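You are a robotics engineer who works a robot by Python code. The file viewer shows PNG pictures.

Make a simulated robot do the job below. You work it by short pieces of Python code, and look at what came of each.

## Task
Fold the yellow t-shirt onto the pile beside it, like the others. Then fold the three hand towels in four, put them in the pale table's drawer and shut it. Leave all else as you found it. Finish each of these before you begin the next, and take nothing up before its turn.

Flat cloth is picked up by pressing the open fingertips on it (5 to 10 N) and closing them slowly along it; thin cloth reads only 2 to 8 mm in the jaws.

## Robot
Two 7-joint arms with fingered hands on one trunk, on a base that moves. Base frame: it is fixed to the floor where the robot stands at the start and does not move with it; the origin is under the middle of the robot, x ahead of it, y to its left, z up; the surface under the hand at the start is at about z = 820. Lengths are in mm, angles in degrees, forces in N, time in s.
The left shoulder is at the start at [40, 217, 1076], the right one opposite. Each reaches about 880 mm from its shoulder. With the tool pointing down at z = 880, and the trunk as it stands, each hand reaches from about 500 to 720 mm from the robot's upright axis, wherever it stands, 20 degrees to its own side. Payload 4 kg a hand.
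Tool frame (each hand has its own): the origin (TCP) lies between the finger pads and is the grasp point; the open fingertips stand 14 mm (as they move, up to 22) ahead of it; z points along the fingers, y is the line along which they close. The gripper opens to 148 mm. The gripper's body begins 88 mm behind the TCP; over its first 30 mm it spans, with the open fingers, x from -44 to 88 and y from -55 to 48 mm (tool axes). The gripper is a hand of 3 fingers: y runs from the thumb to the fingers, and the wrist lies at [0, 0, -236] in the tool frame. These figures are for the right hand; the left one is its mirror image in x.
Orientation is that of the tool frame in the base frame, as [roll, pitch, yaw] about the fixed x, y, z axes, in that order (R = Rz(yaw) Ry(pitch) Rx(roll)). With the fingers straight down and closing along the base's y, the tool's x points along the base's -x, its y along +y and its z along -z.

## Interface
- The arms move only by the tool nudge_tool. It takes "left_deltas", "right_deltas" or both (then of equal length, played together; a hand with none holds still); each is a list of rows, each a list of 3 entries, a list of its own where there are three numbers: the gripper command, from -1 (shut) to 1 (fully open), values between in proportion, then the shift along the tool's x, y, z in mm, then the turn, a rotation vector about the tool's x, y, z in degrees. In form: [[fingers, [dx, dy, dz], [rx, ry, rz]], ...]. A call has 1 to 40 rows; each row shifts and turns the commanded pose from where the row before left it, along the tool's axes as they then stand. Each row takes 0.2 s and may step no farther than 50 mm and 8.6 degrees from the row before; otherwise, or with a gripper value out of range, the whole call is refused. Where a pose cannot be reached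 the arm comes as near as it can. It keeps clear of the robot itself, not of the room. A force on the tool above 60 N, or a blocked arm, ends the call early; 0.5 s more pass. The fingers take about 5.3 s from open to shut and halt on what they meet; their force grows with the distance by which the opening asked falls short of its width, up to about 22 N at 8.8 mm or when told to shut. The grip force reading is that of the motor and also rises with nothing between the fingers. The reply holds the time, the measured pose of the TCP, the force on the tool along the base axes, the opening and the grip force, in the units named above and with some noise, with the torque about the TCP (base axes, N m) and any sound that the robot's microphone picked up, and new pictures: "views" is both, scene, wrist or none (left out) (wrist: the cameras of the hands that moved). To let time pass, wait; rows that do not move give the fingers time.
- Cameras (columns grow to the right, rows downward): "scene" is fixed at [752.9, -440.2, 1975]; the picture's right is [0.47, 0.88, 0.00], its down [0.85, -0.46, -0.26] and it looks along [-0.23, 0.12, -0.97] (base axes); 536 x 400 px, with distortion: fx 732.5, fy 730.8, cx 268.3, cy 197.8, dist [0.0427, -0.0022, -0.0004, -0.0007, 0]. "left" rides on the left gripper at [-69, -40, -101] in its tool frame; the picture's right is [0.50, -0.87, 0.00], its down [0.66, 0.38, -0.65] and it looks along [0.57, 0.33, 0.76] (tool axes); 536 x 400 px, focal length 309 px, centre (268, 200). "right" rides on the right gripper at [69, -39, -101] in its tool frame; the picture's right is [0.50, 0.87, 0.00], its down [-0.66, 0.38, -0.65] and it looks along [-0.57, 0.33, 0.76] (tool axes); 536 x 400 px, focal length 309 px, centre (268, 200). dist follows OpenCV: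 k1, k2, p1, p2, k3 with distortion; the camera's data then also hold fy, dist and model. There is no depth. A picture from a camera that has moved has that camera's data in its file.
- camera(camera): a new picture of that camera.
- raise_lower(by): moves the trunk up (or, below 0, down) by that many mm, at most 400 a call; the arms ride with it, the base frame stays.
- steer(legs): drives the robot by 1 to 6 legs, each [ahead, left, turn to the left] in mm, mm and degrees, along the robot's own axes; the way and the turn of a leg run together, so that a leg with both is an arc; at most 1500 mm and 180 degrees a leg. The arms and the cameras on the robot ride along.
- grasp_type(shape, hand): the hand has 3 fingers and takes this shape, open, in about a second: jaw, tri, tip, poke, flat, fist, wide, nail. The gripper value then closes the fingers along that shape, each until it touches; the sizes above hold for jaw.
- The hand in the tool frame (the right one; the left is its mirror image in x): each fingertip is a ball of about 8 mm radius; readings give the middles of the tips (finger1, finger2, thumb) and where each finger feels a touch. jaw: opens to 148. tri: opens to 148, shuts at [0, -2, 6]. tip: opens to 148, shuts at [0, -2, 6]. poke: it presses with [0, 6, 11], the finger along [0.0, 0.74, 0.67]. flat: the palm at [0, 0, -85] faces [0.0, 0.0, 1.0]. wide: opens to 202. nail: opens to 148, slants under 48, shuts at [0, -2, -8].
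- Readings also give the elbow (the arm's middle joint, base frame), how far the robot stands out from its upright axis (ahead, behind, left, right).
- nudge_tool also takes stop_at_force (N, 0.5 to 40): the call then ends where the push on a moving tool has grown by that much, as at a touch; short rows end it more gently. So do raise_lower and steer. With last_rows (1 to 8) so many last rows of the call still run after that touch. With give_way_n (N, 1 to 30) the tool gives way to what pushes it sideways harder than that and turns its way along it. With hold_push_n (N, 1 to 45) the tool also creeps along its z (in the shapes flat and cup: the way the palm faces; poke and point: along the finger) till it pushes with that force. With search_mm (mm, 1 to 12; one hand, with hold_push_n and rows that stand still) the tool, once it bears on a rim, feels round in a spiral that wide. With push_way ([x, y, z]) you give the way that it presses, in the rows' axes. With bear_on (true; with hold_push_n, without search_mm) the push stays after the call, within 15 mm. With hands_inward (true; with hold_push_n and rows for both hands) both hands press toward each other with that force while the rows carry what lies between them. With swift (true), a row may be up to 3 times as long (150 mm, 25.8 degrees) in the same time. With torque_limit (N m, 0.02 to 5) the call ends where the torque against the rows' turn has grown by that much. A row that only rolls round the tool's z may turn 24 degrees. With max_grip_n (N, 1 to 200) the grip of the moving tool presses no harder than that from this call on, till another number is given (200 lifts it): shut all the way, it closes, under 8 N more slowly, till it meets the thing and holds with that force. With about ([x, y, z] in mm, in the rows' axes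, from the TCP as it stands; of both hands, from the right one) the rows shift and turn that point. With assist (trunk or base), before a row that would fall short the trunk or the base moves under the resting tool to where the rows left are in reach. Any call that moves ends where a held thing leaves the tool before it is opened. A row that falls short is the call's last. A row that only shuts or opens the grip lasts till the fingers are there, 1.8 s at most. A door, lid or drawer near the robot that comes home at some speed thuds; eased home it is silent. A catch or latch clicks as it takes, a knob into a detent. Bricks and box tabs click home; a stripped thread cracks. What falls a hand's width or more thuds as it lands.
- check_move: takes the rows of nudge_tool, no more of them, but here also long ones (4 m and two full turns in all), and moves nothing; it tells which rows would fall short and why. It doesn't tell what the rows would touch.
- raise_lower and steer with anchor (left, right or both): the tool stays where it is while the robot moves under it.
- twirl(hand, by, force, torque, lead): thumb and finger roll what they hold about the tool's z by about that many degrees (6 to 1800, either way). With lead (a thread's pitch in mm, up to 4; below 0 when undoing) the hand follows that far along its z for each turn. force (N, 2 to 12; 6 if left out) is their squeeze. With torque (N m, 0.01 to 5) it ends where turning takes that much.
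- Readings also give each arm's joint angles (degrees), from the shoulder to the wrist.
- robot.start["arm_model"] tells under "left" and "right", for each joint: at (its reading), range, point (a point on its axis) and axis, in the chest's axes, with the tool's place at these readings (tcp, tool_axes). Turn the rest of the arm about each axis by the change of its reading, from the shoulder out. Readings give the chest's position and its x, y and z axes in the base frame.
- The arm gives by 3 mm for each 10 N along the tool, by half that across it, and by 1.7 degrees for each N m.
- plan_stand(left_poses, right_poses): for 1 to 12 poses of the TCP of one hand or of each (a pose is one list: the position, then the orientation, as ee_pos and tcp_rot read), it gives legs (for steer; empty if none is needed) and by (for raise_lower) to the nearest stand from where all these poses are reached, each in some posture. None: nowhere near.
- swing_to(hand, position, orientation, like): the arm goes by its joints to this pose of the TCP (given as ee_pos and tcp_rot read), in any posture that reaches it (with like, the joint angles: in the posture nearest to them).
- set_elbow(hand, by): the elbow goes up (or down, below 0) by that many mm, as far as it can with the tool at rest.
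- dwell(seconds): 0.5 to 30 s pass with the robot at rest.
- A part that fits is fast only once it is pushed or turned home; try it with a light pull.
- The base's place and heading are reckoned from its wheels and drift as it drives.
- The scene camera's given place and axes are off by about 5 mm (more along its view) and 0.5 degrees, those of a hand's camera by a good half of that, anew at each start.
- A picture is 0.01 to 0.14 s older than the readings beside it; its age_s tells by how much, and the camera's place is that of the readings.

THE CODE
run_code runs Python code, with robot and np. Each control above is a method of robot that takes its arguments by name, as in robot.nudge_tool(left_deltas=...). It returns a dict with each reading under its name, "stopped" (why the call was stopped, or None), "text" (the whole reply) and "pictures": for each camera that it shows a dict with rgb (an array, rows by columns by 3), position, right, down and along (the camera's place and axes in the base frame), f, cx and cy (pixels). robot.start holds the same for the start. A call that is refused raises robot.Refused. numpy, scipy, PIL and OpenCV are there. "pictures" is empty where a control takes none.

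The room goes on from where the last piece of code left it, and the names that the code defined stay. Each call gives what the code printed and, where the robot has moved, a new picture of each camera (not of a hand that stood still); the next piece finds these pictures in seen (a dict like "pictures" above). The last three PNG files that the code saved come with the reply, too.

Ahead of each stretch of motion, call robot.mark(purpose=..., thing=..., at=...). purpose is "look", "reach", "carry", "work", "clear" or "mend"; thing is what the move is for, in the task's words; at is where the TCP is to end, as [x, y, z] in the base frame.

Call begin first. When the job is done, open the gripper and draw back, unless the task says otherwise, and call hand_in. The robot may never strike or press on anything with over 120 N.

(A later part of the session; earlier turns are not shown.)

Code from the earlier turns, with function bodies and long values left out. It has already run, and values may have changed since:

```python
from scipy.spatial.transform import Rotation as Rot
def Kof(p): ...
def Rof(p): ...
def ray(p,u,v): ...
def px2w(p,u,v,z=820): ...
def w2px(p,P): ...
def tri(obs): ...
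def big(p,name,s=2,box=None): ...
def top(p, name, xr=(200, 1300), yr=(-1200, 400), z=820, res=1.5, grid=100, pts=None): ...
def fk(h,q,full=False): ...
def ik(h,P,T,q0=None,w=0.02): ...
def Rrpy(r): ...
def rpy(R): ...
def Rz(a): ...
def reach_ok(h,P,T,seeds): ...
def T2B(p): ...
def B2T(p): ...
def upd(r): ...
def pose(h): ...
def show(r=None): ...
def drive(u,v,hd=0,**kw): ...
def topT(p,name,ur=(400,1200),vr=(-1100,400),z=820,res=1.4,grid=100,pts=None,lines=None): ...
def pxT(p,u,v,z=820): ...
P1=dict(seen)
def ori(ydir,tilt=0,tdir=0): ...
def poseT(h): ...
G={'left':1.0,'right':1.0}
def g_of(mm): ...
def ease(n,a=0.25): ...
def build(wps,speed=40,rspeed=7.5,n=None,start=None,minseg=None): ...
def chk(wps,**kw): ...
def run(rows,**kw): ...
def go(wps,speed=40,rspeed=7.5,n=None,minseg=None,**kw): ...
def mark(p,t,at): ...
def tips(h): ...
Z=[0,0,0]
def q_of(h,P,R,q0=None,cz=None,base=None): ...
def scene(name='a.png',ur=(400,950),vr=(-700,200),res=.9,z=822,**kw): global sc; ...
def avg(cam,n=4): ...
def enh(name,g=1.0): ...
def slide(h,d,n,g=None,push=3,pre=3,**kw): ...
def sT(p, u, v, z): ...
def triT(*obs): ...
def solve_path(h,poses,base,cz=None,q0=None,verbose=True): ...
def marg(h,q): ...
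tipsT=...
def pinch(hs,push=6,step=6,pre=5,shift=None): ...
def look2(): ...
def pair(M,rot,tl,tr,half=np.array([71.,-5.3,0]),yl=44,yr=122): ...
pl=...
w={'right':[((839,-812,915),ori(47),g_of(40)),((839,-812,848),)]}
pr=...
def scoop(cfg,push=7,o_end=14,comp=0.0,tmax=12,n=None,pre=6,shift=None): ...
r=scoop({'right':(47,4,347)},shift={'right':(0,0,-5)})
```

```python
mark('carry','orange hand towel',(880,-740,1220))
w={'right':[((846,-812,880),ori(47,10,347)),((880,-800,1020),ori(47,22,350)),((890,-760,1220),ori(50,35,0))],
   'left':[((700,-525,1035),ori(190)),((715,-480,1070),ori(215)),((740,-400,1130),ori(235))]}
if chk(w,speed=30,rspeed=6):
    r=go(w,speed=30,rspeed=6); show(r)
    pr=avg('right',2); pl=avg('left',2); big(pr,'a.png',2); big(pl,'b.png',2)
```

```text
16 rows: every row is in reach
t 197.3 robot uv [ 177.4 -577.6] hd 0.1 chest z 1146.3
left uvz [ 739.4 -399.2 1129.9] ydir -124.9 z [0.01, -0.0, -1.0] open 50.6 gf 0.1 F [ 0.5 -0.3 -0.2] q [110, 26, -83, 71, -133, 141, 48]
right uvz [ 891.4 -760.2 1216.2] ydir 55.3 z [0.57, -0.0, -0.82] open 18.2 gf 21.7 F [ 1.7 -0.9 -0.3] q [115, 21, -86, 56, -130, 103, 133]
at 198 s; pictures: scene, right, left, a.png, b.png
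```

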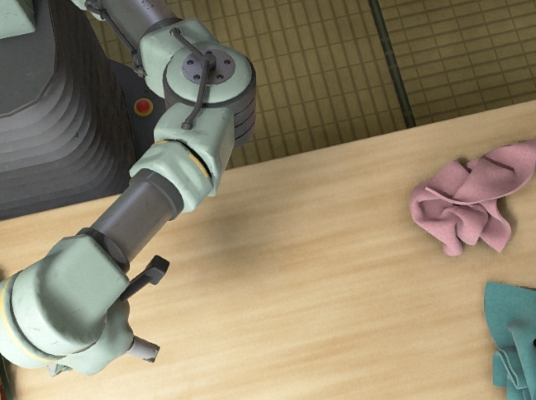

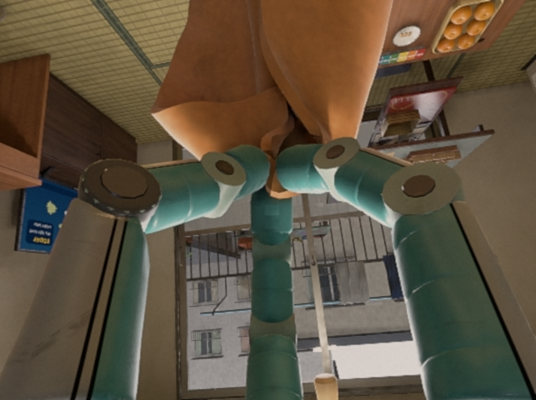

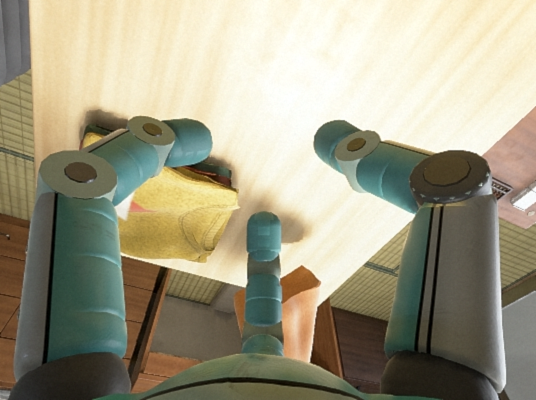

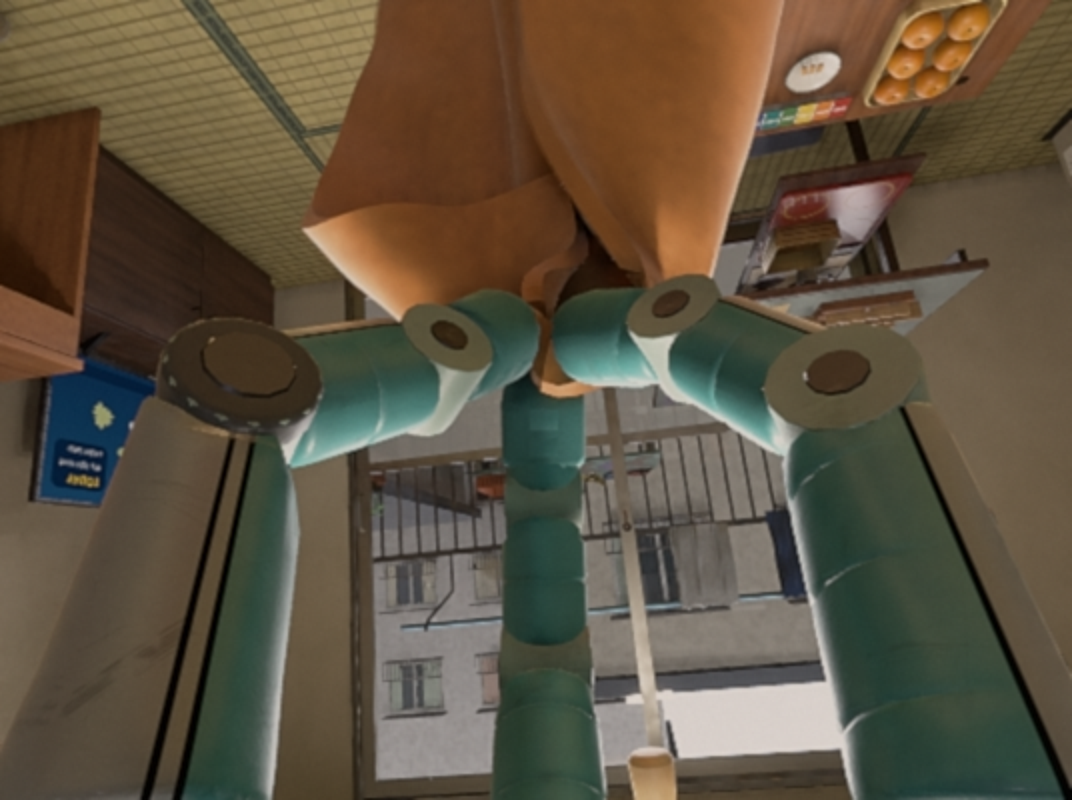

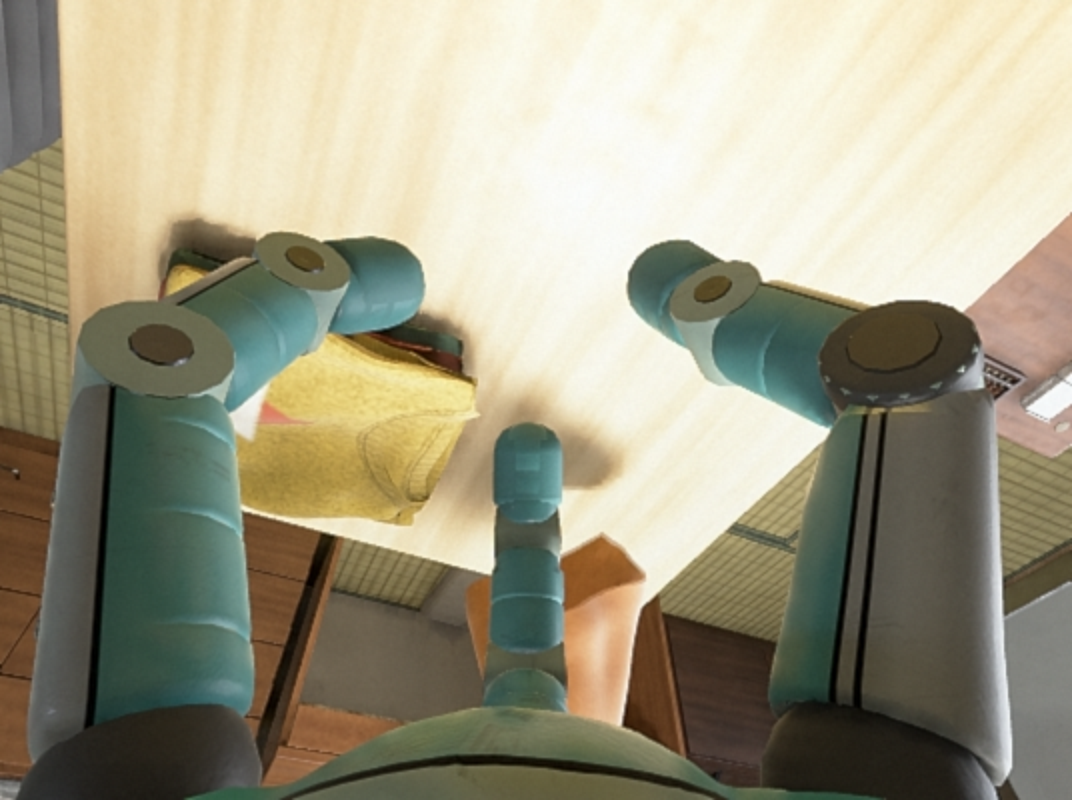

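```python
def onplane(p,u,v,P0,n):
    r=B2T(ray(p,u,v)); o=B2T(p['position']); n=np.array(n,float)
    return o+r*((np.array(P0)-o)@n)/(r@n)
P,R=poseT('right'); cl=B2T(pl['position']); n=np.r_[(P-cl)[:2],0]; n/=np.linalg.norm(n)
for nm,q in dict(tip=(302,267),right=(323,288),left=(234,293)).items(): print(nm,onplane(pl,*q,P,n))
print('shadow',pxT(pl,285,228,821))
big(pl,'a.png',5,(200,240,380,400)); big(pr,'b.png',3.2,(120,0,420,220)); enh('b.png')
```

```text
tip [ 964.7 -728.7  880.1]
right [ 995.2 -715.6  924.4]
left [ 852.5 -776.9  936.9]
shadow [ 918.6 -702.6  821. ]
at 198 s; pictures: a.png, b.png
```

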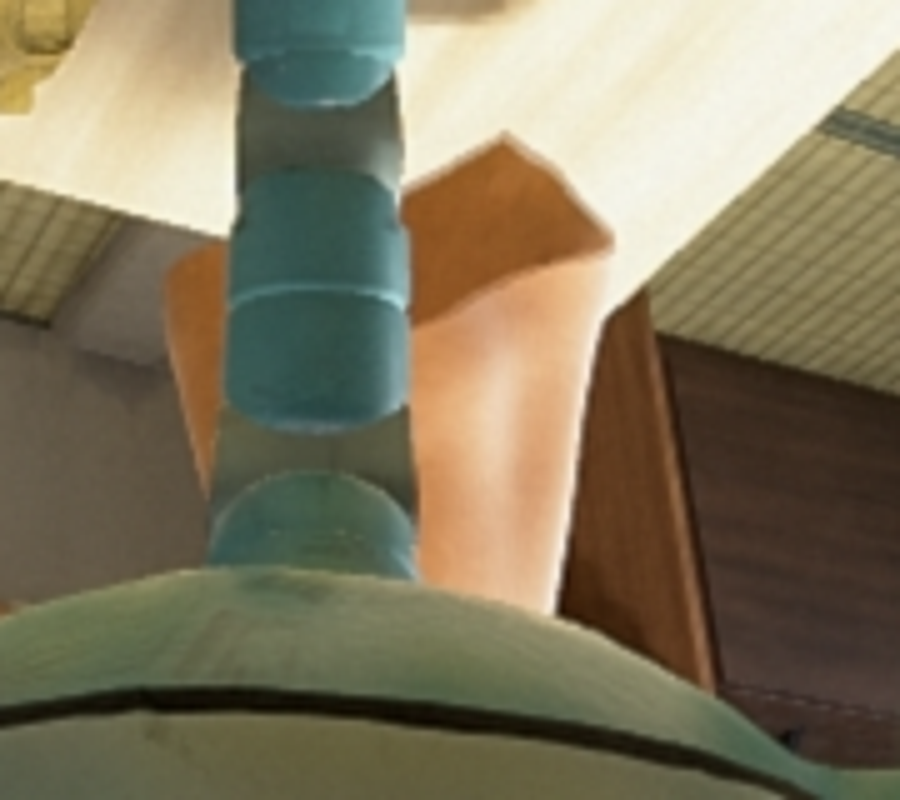

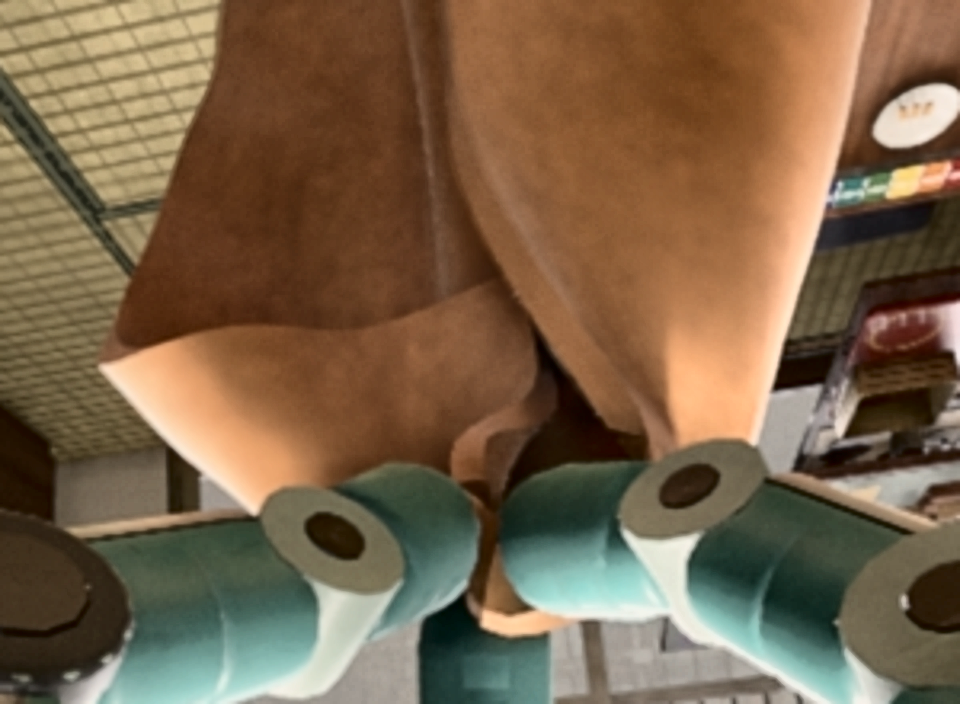

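```python
mark('carry','orange hand towel',(720,-430,1216))
r=drive(170,-280); show(r)
w={'right':[((730,-430,1216),ori(60,25,0))],'left':[((700,-60,1100),ori(215,25,270))]}
if chk(w,speed=26,rspeed=6):
    r=go(w,speed=26,rspeed=6); show(r)
    pr=avg('right',2); pl=avg('left',2); big(pr,'a.png',2); big(pl,'b.png',2)
```

```text
t 201.7 robot uv [ 170.  -278.4] hd -0.3 chest z 1146.3
left uvz [ 733.4 -104.5 1129.6] ydir -124.9 z [0.01, -0.0, -1.0] open 50.6 gf 0.1 F [-0.2  0.1 -0.5] q [110, 26, -83, 71, -133, 141, 48]
right uvz [ 884.9 -466.  1216. ] ydir 55.2 z [0.57, -0.0, -0.82] open 18.2 gf 21.7 F [ 1.1 -1.1 -1. ] q [115, 21, -86, 56, -130, 103, 133]
8 rows: every row is in reach
t 205.0 robot uv [ 170.  -278.5] hd -0.3 chest z 1146.3
left uvz [ 699.7  -60.6 1099.3] ydir -147.4 z [-0.0, -0.42, -0.91] open 50.6 gf 0.1 F [ 0.4  0.6 -0.7] q [94, 44, -64, 84, -116, 128, 37]
right uvz [ 729.4 -429.2 1215.4] ydir 62.5 z [0.42, 0.0, -0.91] open 17.9 gf 22.7 F [ 1.5 -1.4 -0.5] q [123, 29, -87, 88, -124, 119, 139]
at 206 s; pictures: scene, right, left, a.png, b.png
```

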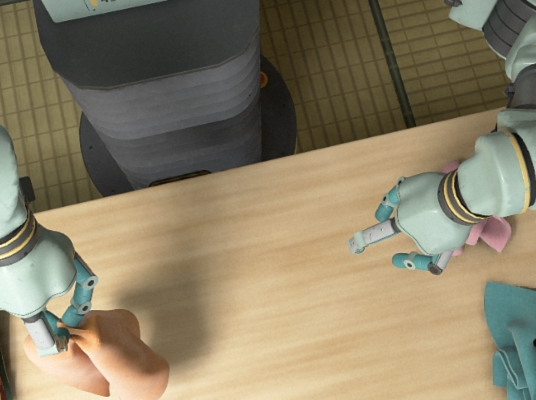

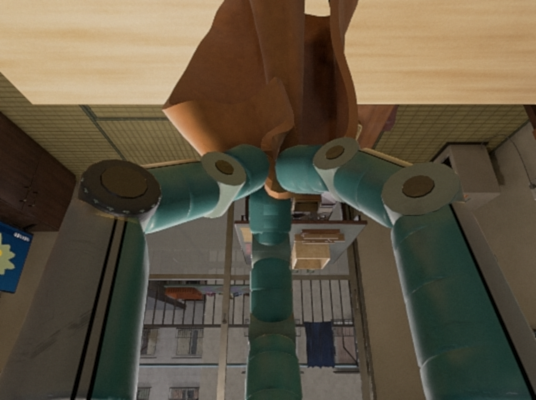

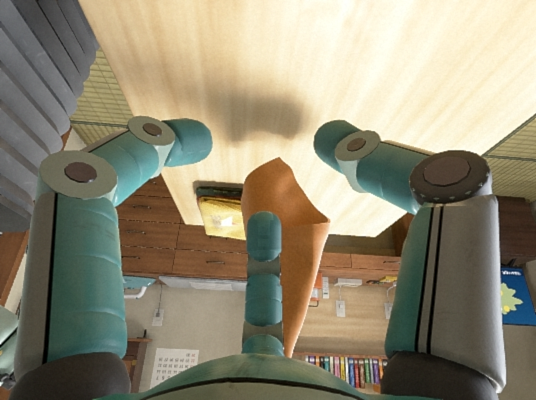

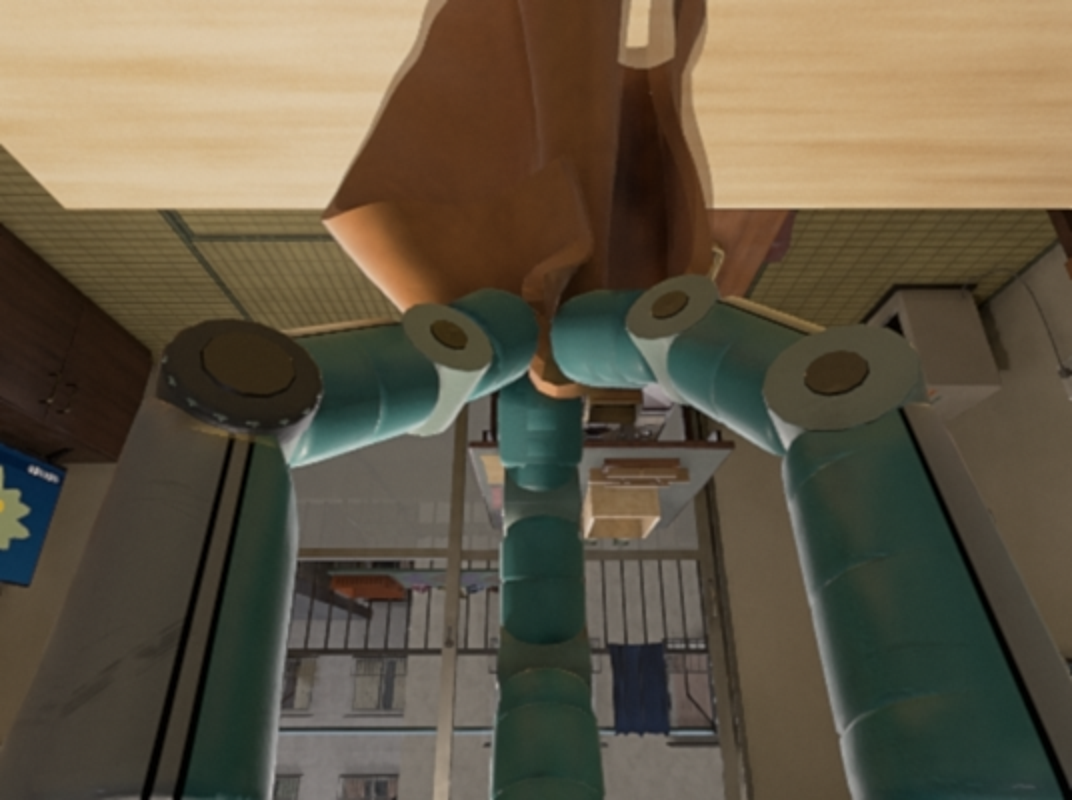

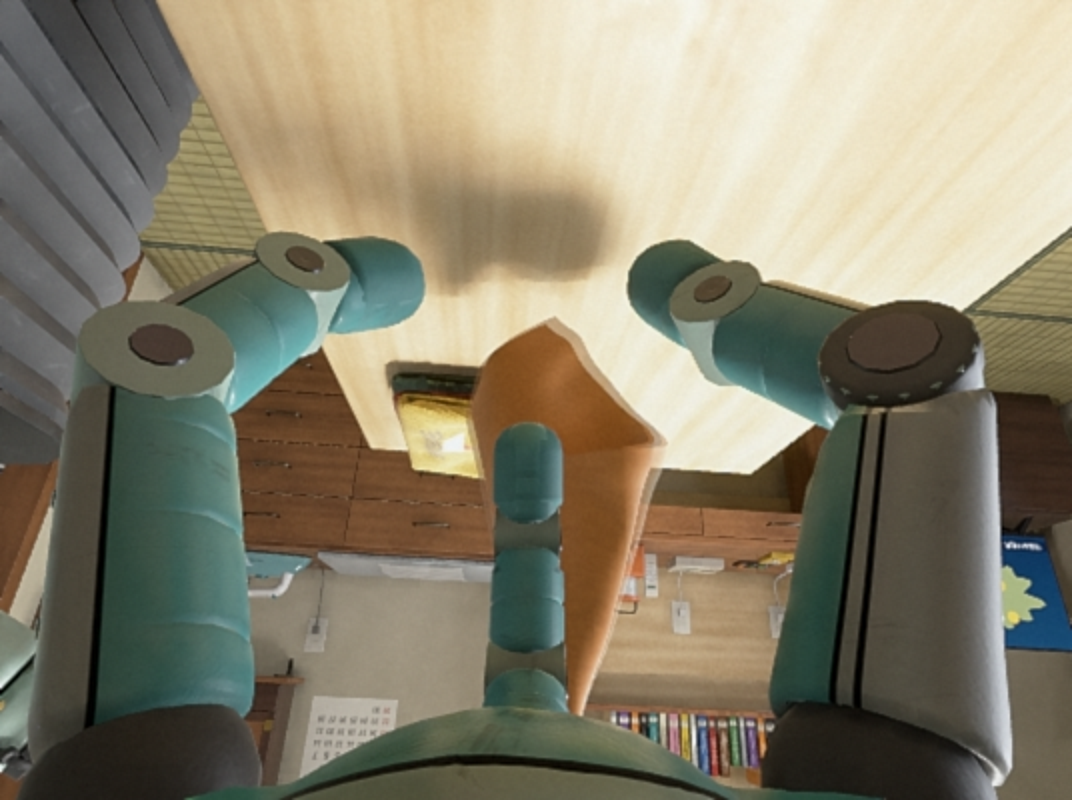

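```python
upd(robot.dwell(seconds=1.5))
pr=avg('right',1); pl=avg('left',1); ps=avg('scene',1)
big(pr,'a.png',3.6,(130,0,410,220)); enh('a.png'); big(pl,'b.png',4,(190,130,390,370)); enh('b.png'); big(ps,'c.png',5,(0,250,200,400)); enh('c.png')
```

```text
at 212 s; pictures: scene, a.png, b.png, c.png
```

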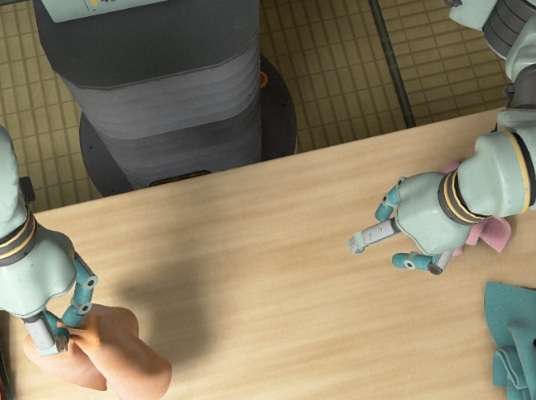

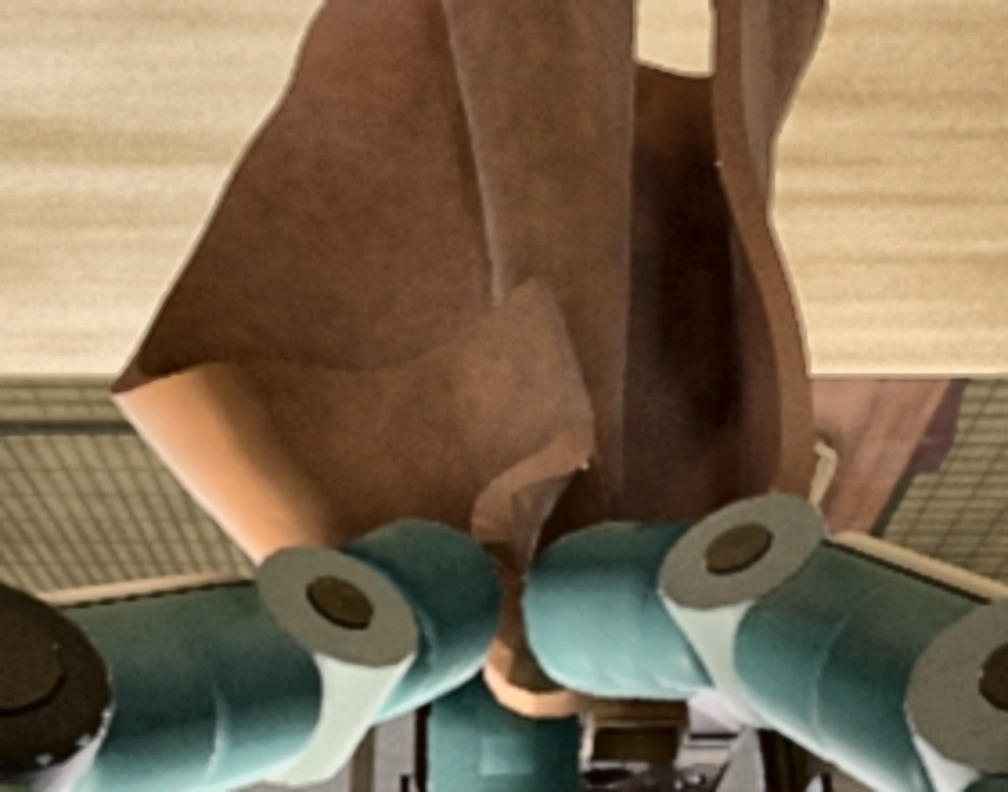

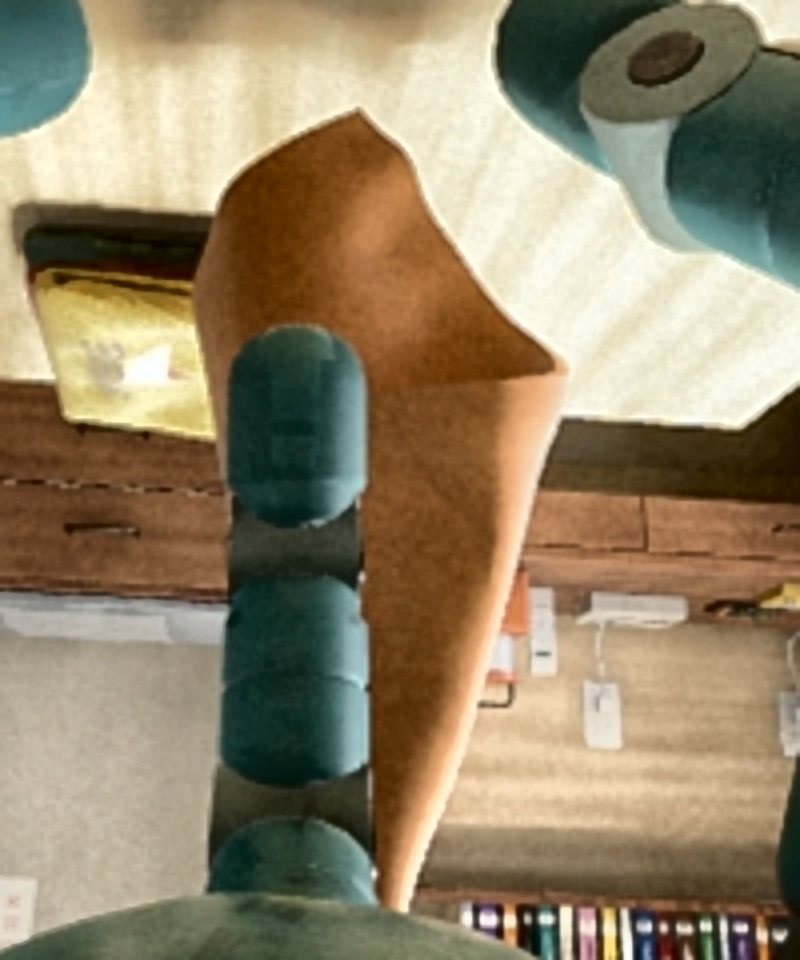

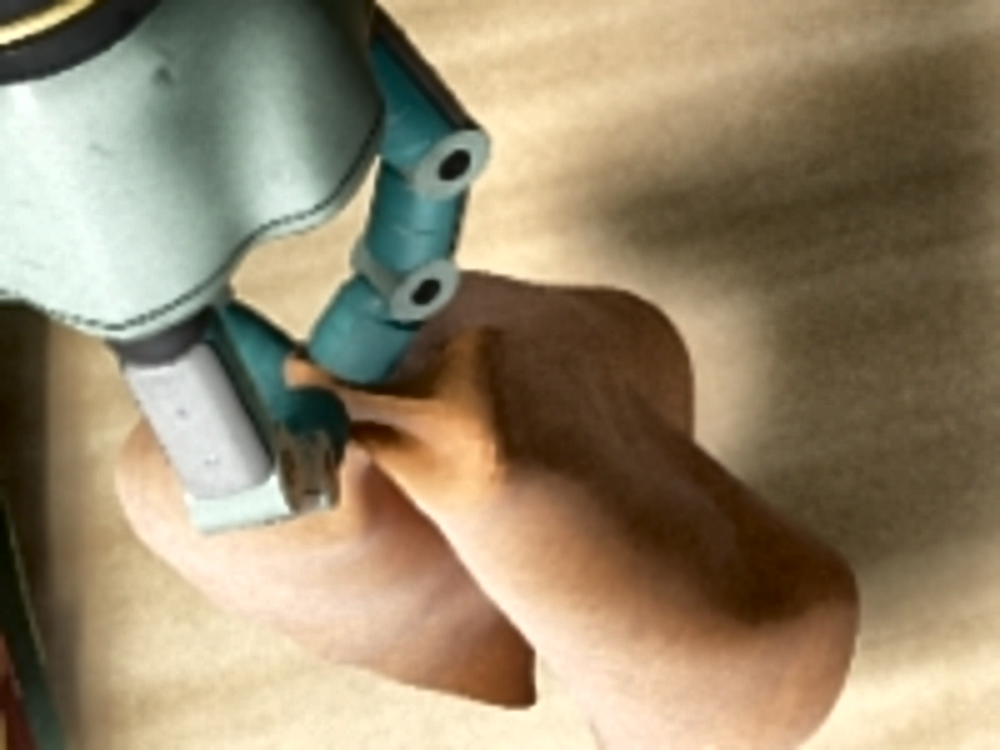

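```python
mark('work','orange hand towel',(680,-505,875))
w={'right':[((690,-215,1185),ori(62,15,0)),((685,-200,1140),ori(65,12,0)),((682,-290,1015),ori(70,8,0)),((680,-420,915),ori(75,4,0)),((680,-505,872),ori(80))],
   'left':[((660,60,1090),ori(200,15,270)),((650,70,1085),ori(195,12,270)),((640,60,1070),ori(185,8,270)),((640,30,1050),ori(175,4,270)),((640,0,1030),ori(165))]}
if chk(w,speed=22,rspeed=6):
    r=go(w,speed=22,rspeed=6); show(r)
    ps=avg('scene',3); topT(ps,'a.png',ur=(450,900),vr=(-620,0),res=.55,z=826,grid=50); enh('a.png')
```

```text
38 rows: every row is in reach
t 220.1 robot uv [ 170.  -278.5] hd -0.3 chest z 1146.3
left uvz [ 640.2   -0.6 1029.9] ydir 165.2 z [0.0, -0.0, -1.0] open 50.6 gf 0.0 F [0.2 0.4 0. ] q [102, 52, -84, 105, -125, 128, -6]
right uvz [ 681.1 -505.5  872.6] ydir 79.7 z [0.0, -0.0, -1.0] open 17.0 gf 22.1 F [0.4 1.3 0.6] q [90, 42, -96, 99, -123, 101, 126]
at 220 s; pictures: scene, right, left, a.png
```

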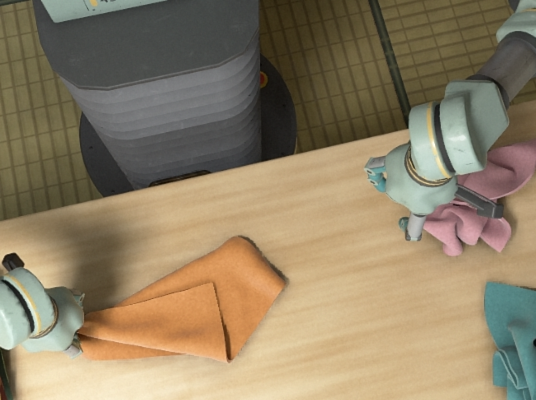

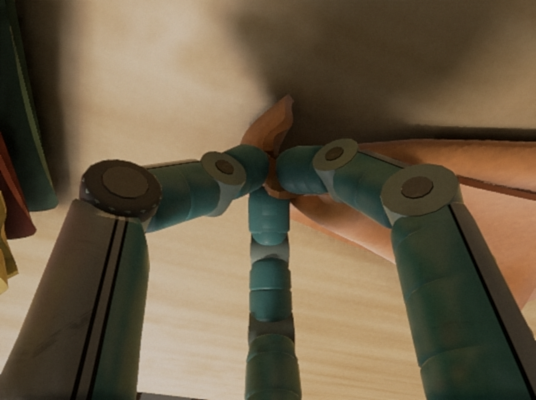

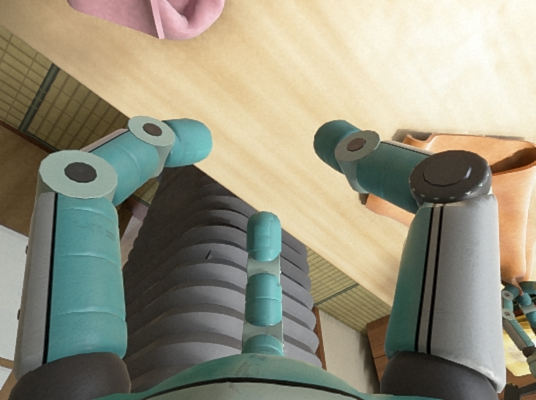

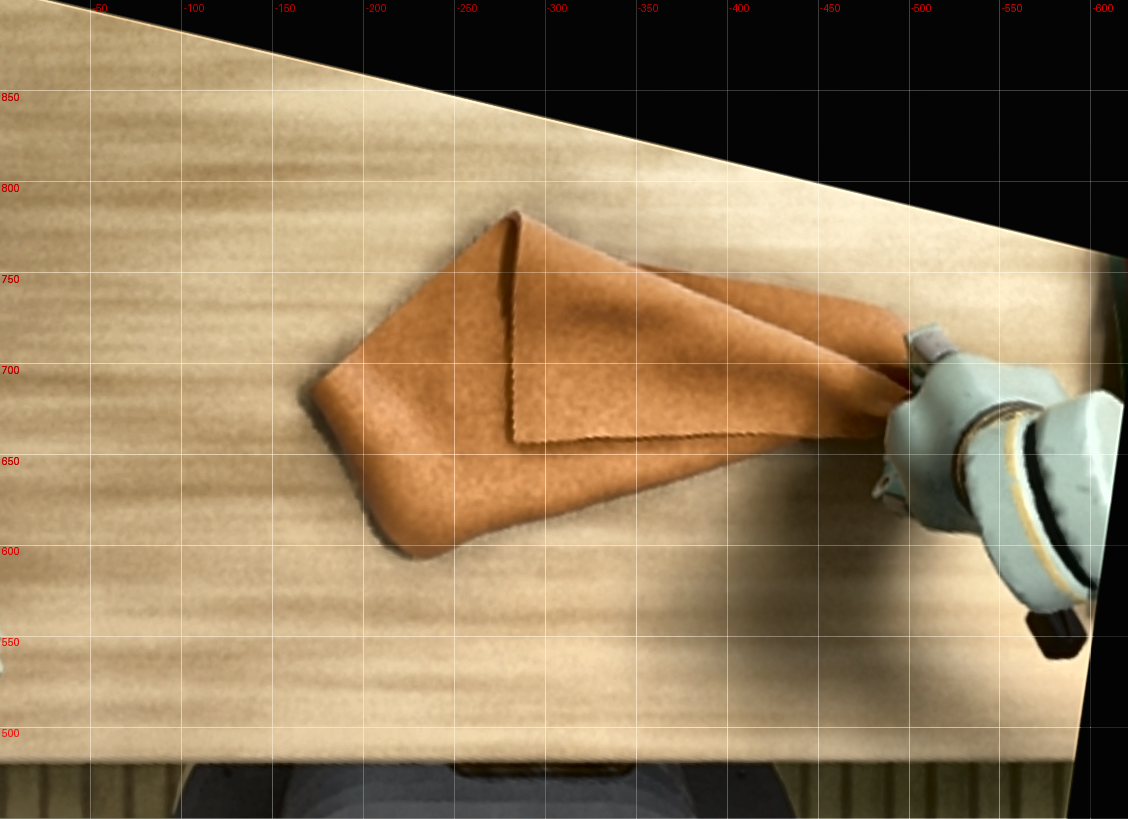

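```python
mark('clear','orange hand towel',(680,-505,920))
w={'right':[((681,-505,868),None,g_of(36)),((681,-500,915),),((668,-380,935),ori(115)),((664,-292,905),ori(135))],
   'left':[((645,-10,1025),None,g_of(38)),((655,-30,1010),ori(172)),((675,-70,975),ori(188)),((686,-100,940),ori(200))]}
if chk(w,speed=28,rspeed=7,minseg=[4,1,1,1]):
    rows=build(w,speed=28,rspeed=7,minseg=[4,1,1,1])
    mark('reach','orange hand towel',(664,-292,845))
    r=run(rows); show(r)
    pr=avg('right',2); pl=avg('left',2); big(pr,'a.png',2.2); big(pl,'b.png',2.2)
```

```text
17 rows: every row is in reach
t 225.3 robot uv [ 170.  -278.5] hd -0.3 chest z 1145.7
left uvz [685.5 -99.5 940.1] ydir -160.4 z [-0.0, -0.0, -1.0] open 37.5 gf 0.1 F [0.1 0.  0.3] q [86, 36, -77, 98, -136, 125, 37]
right uvz [ 664.2 -292.5  905.3] ydir 135.3 z [-0.0, -0.0, -1.0] open 35.9 gf 0.0 F [-0.3  0.7  0.4] q [95, 14, -97, 92, -117, 101, 91]
at 225 s; pictures: scene, right, left, a.png, b.png
```

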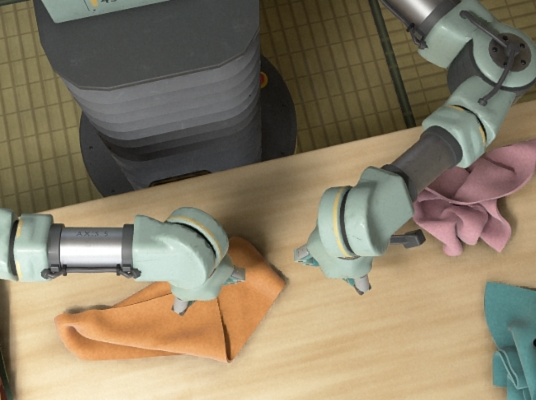

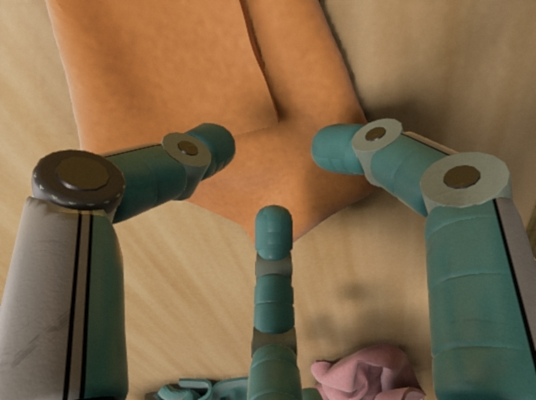

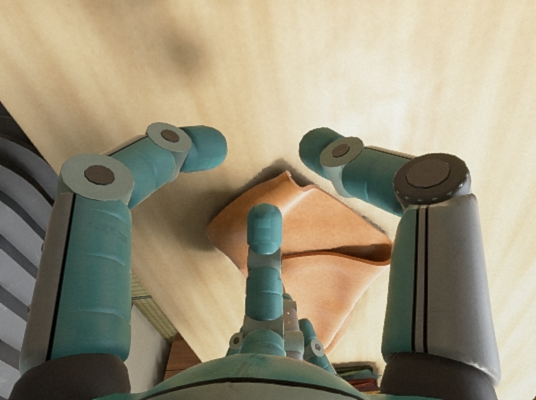

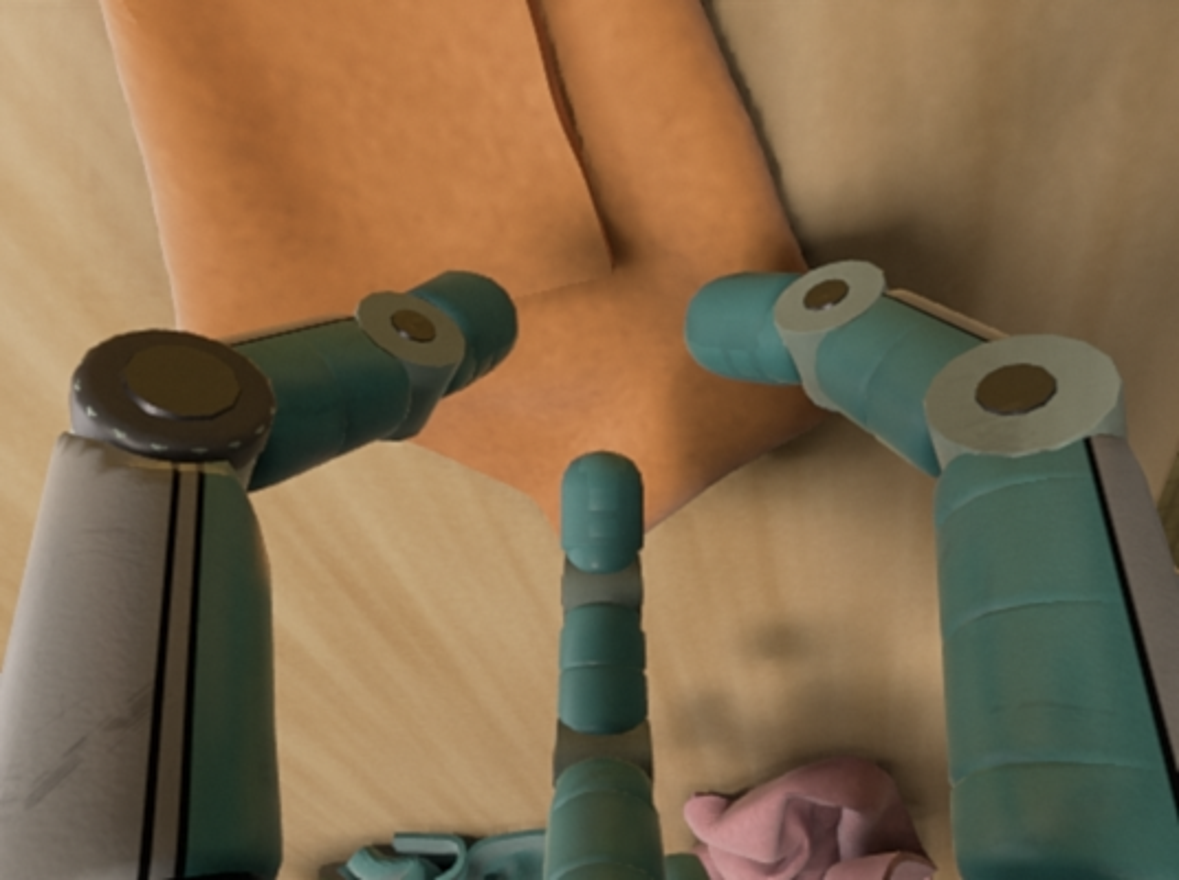

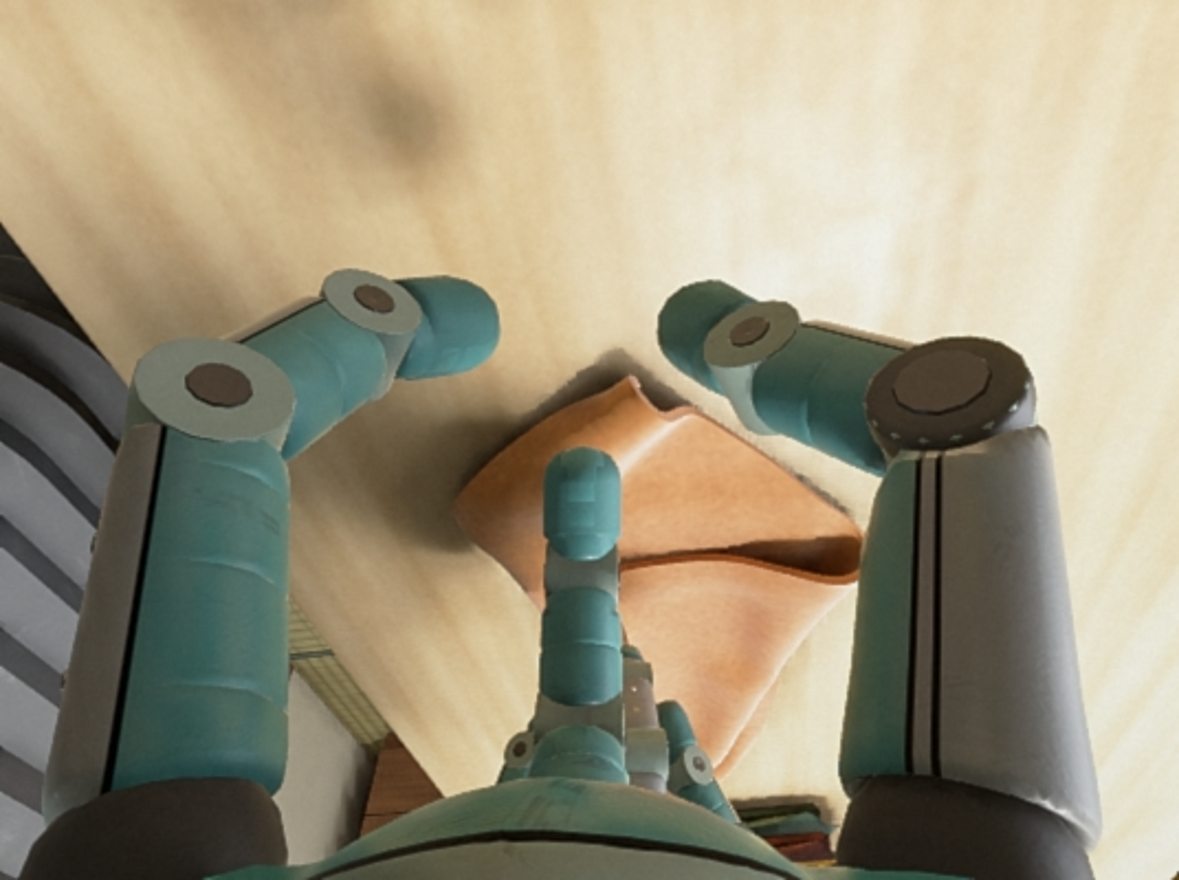

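```python
ps2=avg('scene',3)
print('D',triT((pr,612/2.2,269/2.2),(ps,*sT(ps,657,-283,826))))
print('C',triT((pl,633/2.2,375/2.2),(ps2,*sT(ps2,686,-171,826))))
for z in (825,830,835,840): print(z,pxT(pr,612/2.2,269/2.2,z),pxT(pl,633/2.2,375/2.2,z), pxT(ps,*sT(ps,657,-283,826),z))
print('edge pt',pxT(pl,627/2.2,562/2.2,832))
topT(ps2,'a.png',ur=(520,850),vr=(-600,-120),res=.45,z=826,grid=50); enh('a.png')
```

```text
D (array([ 658.9, -283.2,  831.4]), np.float64(1.6))
C (array([ 688. , -171.2,  832.5]), np.float64(1.2))
825 [ 660.4 -280.5  825. ] [ 688.7 -176.3  825. ] [ 656.9 -283.   825. ]
830 [ 659.9 -283.   830. ] [ 689.  -172.8  830. ] [ 657.7 -282.8  830. ]
835 [ 659.5 -285.4  835. ] [ 689.2 -169.2  835. ] [ 658.5 -282.6  835. ]
840 [ 659.  -287.9  840. ] [ 689.5 -165.7  840. ] [ 659.3 -282.4  840. ]
edge pt [ 670.8 -280.   832. ]
at 225 s; pictures: a.png
```

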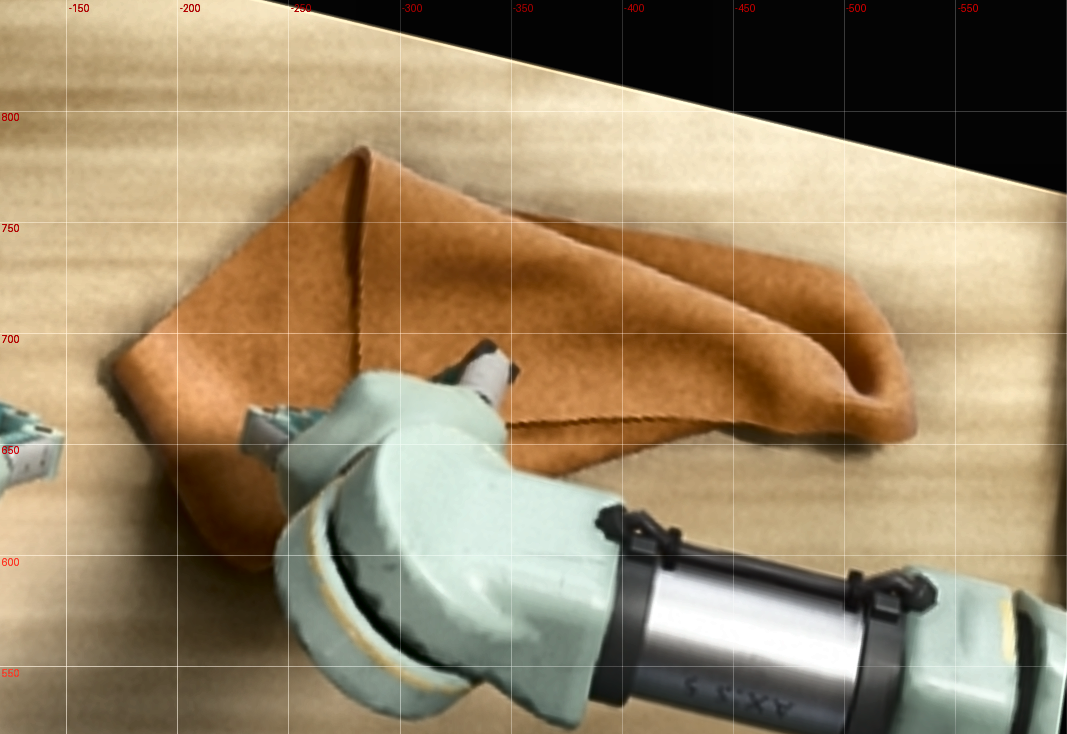

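```python
w={'right':[((676,-300,875),None,g_of(48)),((676,-300,842),)]}
r=go(w,speed=14); r=run({'right':[[G['right'],Z,Z]]*3}); show(r); print([l for l in r['text'].split('\n') if 'mean' in l or 'touch' in l])
pr=avg('right',2); big(pr,'a.png',3,(100,20,440,300)); enh('a.png')
```

```text
t 227.6 robot uv [ 170.  -278.5] hd -0.3 chest z 1145.7
left uvz [686.  -99.7 940. ] ydir -160.4 z [-0.0, -0.0, -1.0] open 37.5 gf 0.1 F [-0.2  0.1  0.4] q [86, 36, -77, 98, -136, 125, 37]
right uvz [ 676.1 -300.4  843. ] ydir 135.2 z [-0.0, -0.0, -1.0] open 48.8 gf 0.0 F [-0.3  0.1  2.9] q [89, 14, -100, 89, -120, 96, 91]
['left_mean force: [0.01, 0.05, 0.34]', 'right_mean force: [-0.47, -0.11, 2.99]']
at 228 s; pictures: scene, right, a.png
```

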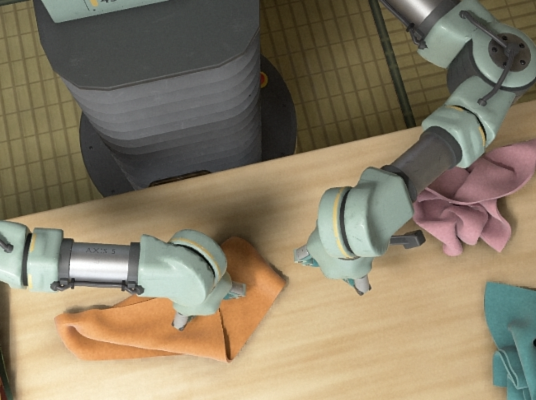

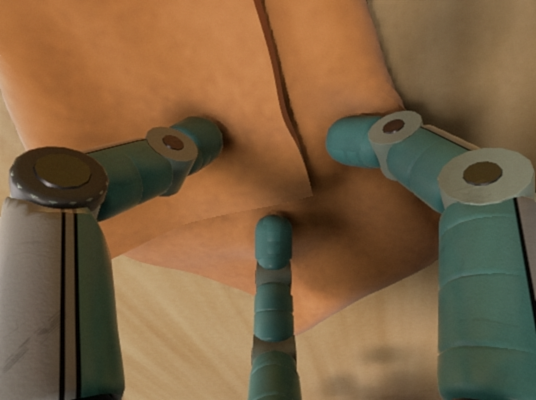

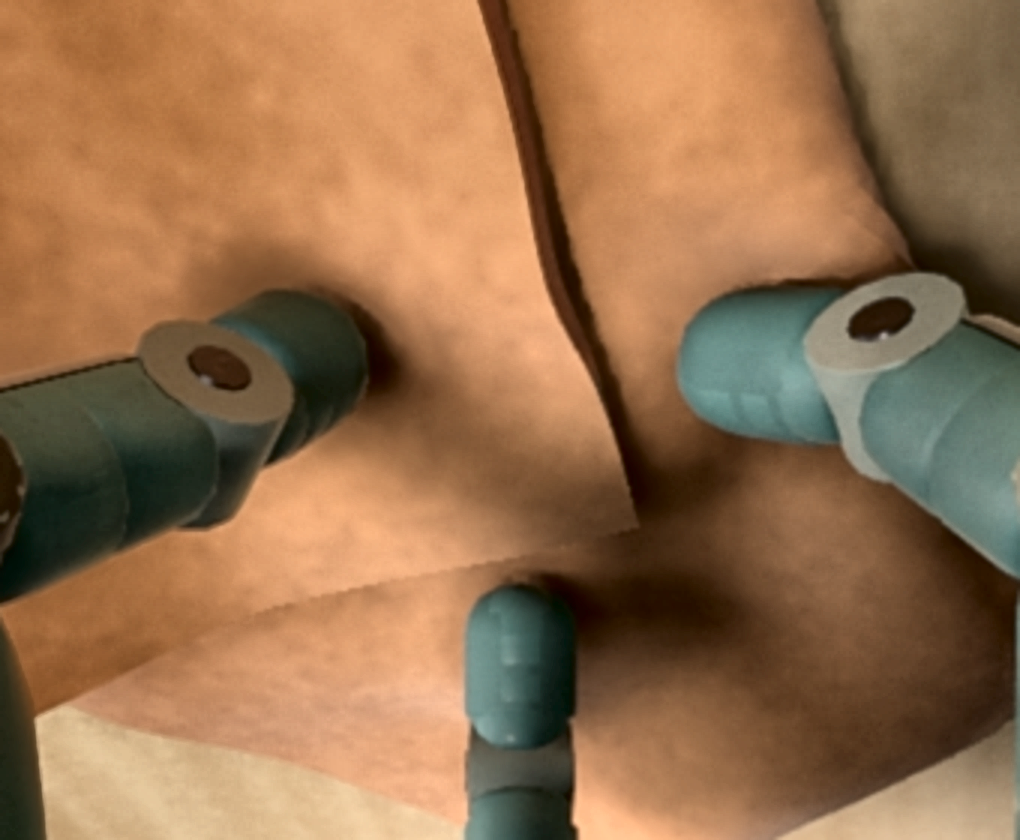

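```python
def sweep_close(h,az,comp=1.0,o_end=14,dz=0,step=4.6):
    P,R=poseT(h); o0=(G[h]+1)*74; n=int(np.ceil((o0-o_end)/step)); e=np.array([np.cos(np.radians(az)),np.sin(np.radians(az)),0])
    d=(R.T@(e*(o0-o_end)/n*0.55*comp+np.array([0,0,dz/n]))).tolist()
    return run({h:[[g_of(o),d,Z] for o in np.linspace(o0,o_end,n+1)[1:]]+[[-1,Z,Z]]*2})
mark('work','orange hand towel',(689,-313,843))
r=sweep_close('right',-45); show(r)
pr=avg('right',2); big(pr,'a.png',3,(100,20,440,300)); enh('a.png')
```

```text
t 230.1 robot uv [ 170.  -278.5] hd -0.3 chest z 1145.7
left uvz [686.1 -99.8 940. ] ydir -160.4 z [-0.0, -0.0, -1.0] open 37.5 gf 0.1 F [0.  0.  0.3] q [86, 36, -77, 98, -136, 125, 37]
right uvz [ 689.3 -313.3  842.5] ydir 135.2 z [-0.0, -0.0, -1.0] open 17.2 gf 21.9 F [-0.6  0.2  2.5] q [89, 15, -100, 86, -120, 95, 88]
at 230 s; pictures: scene, right, a.png
```

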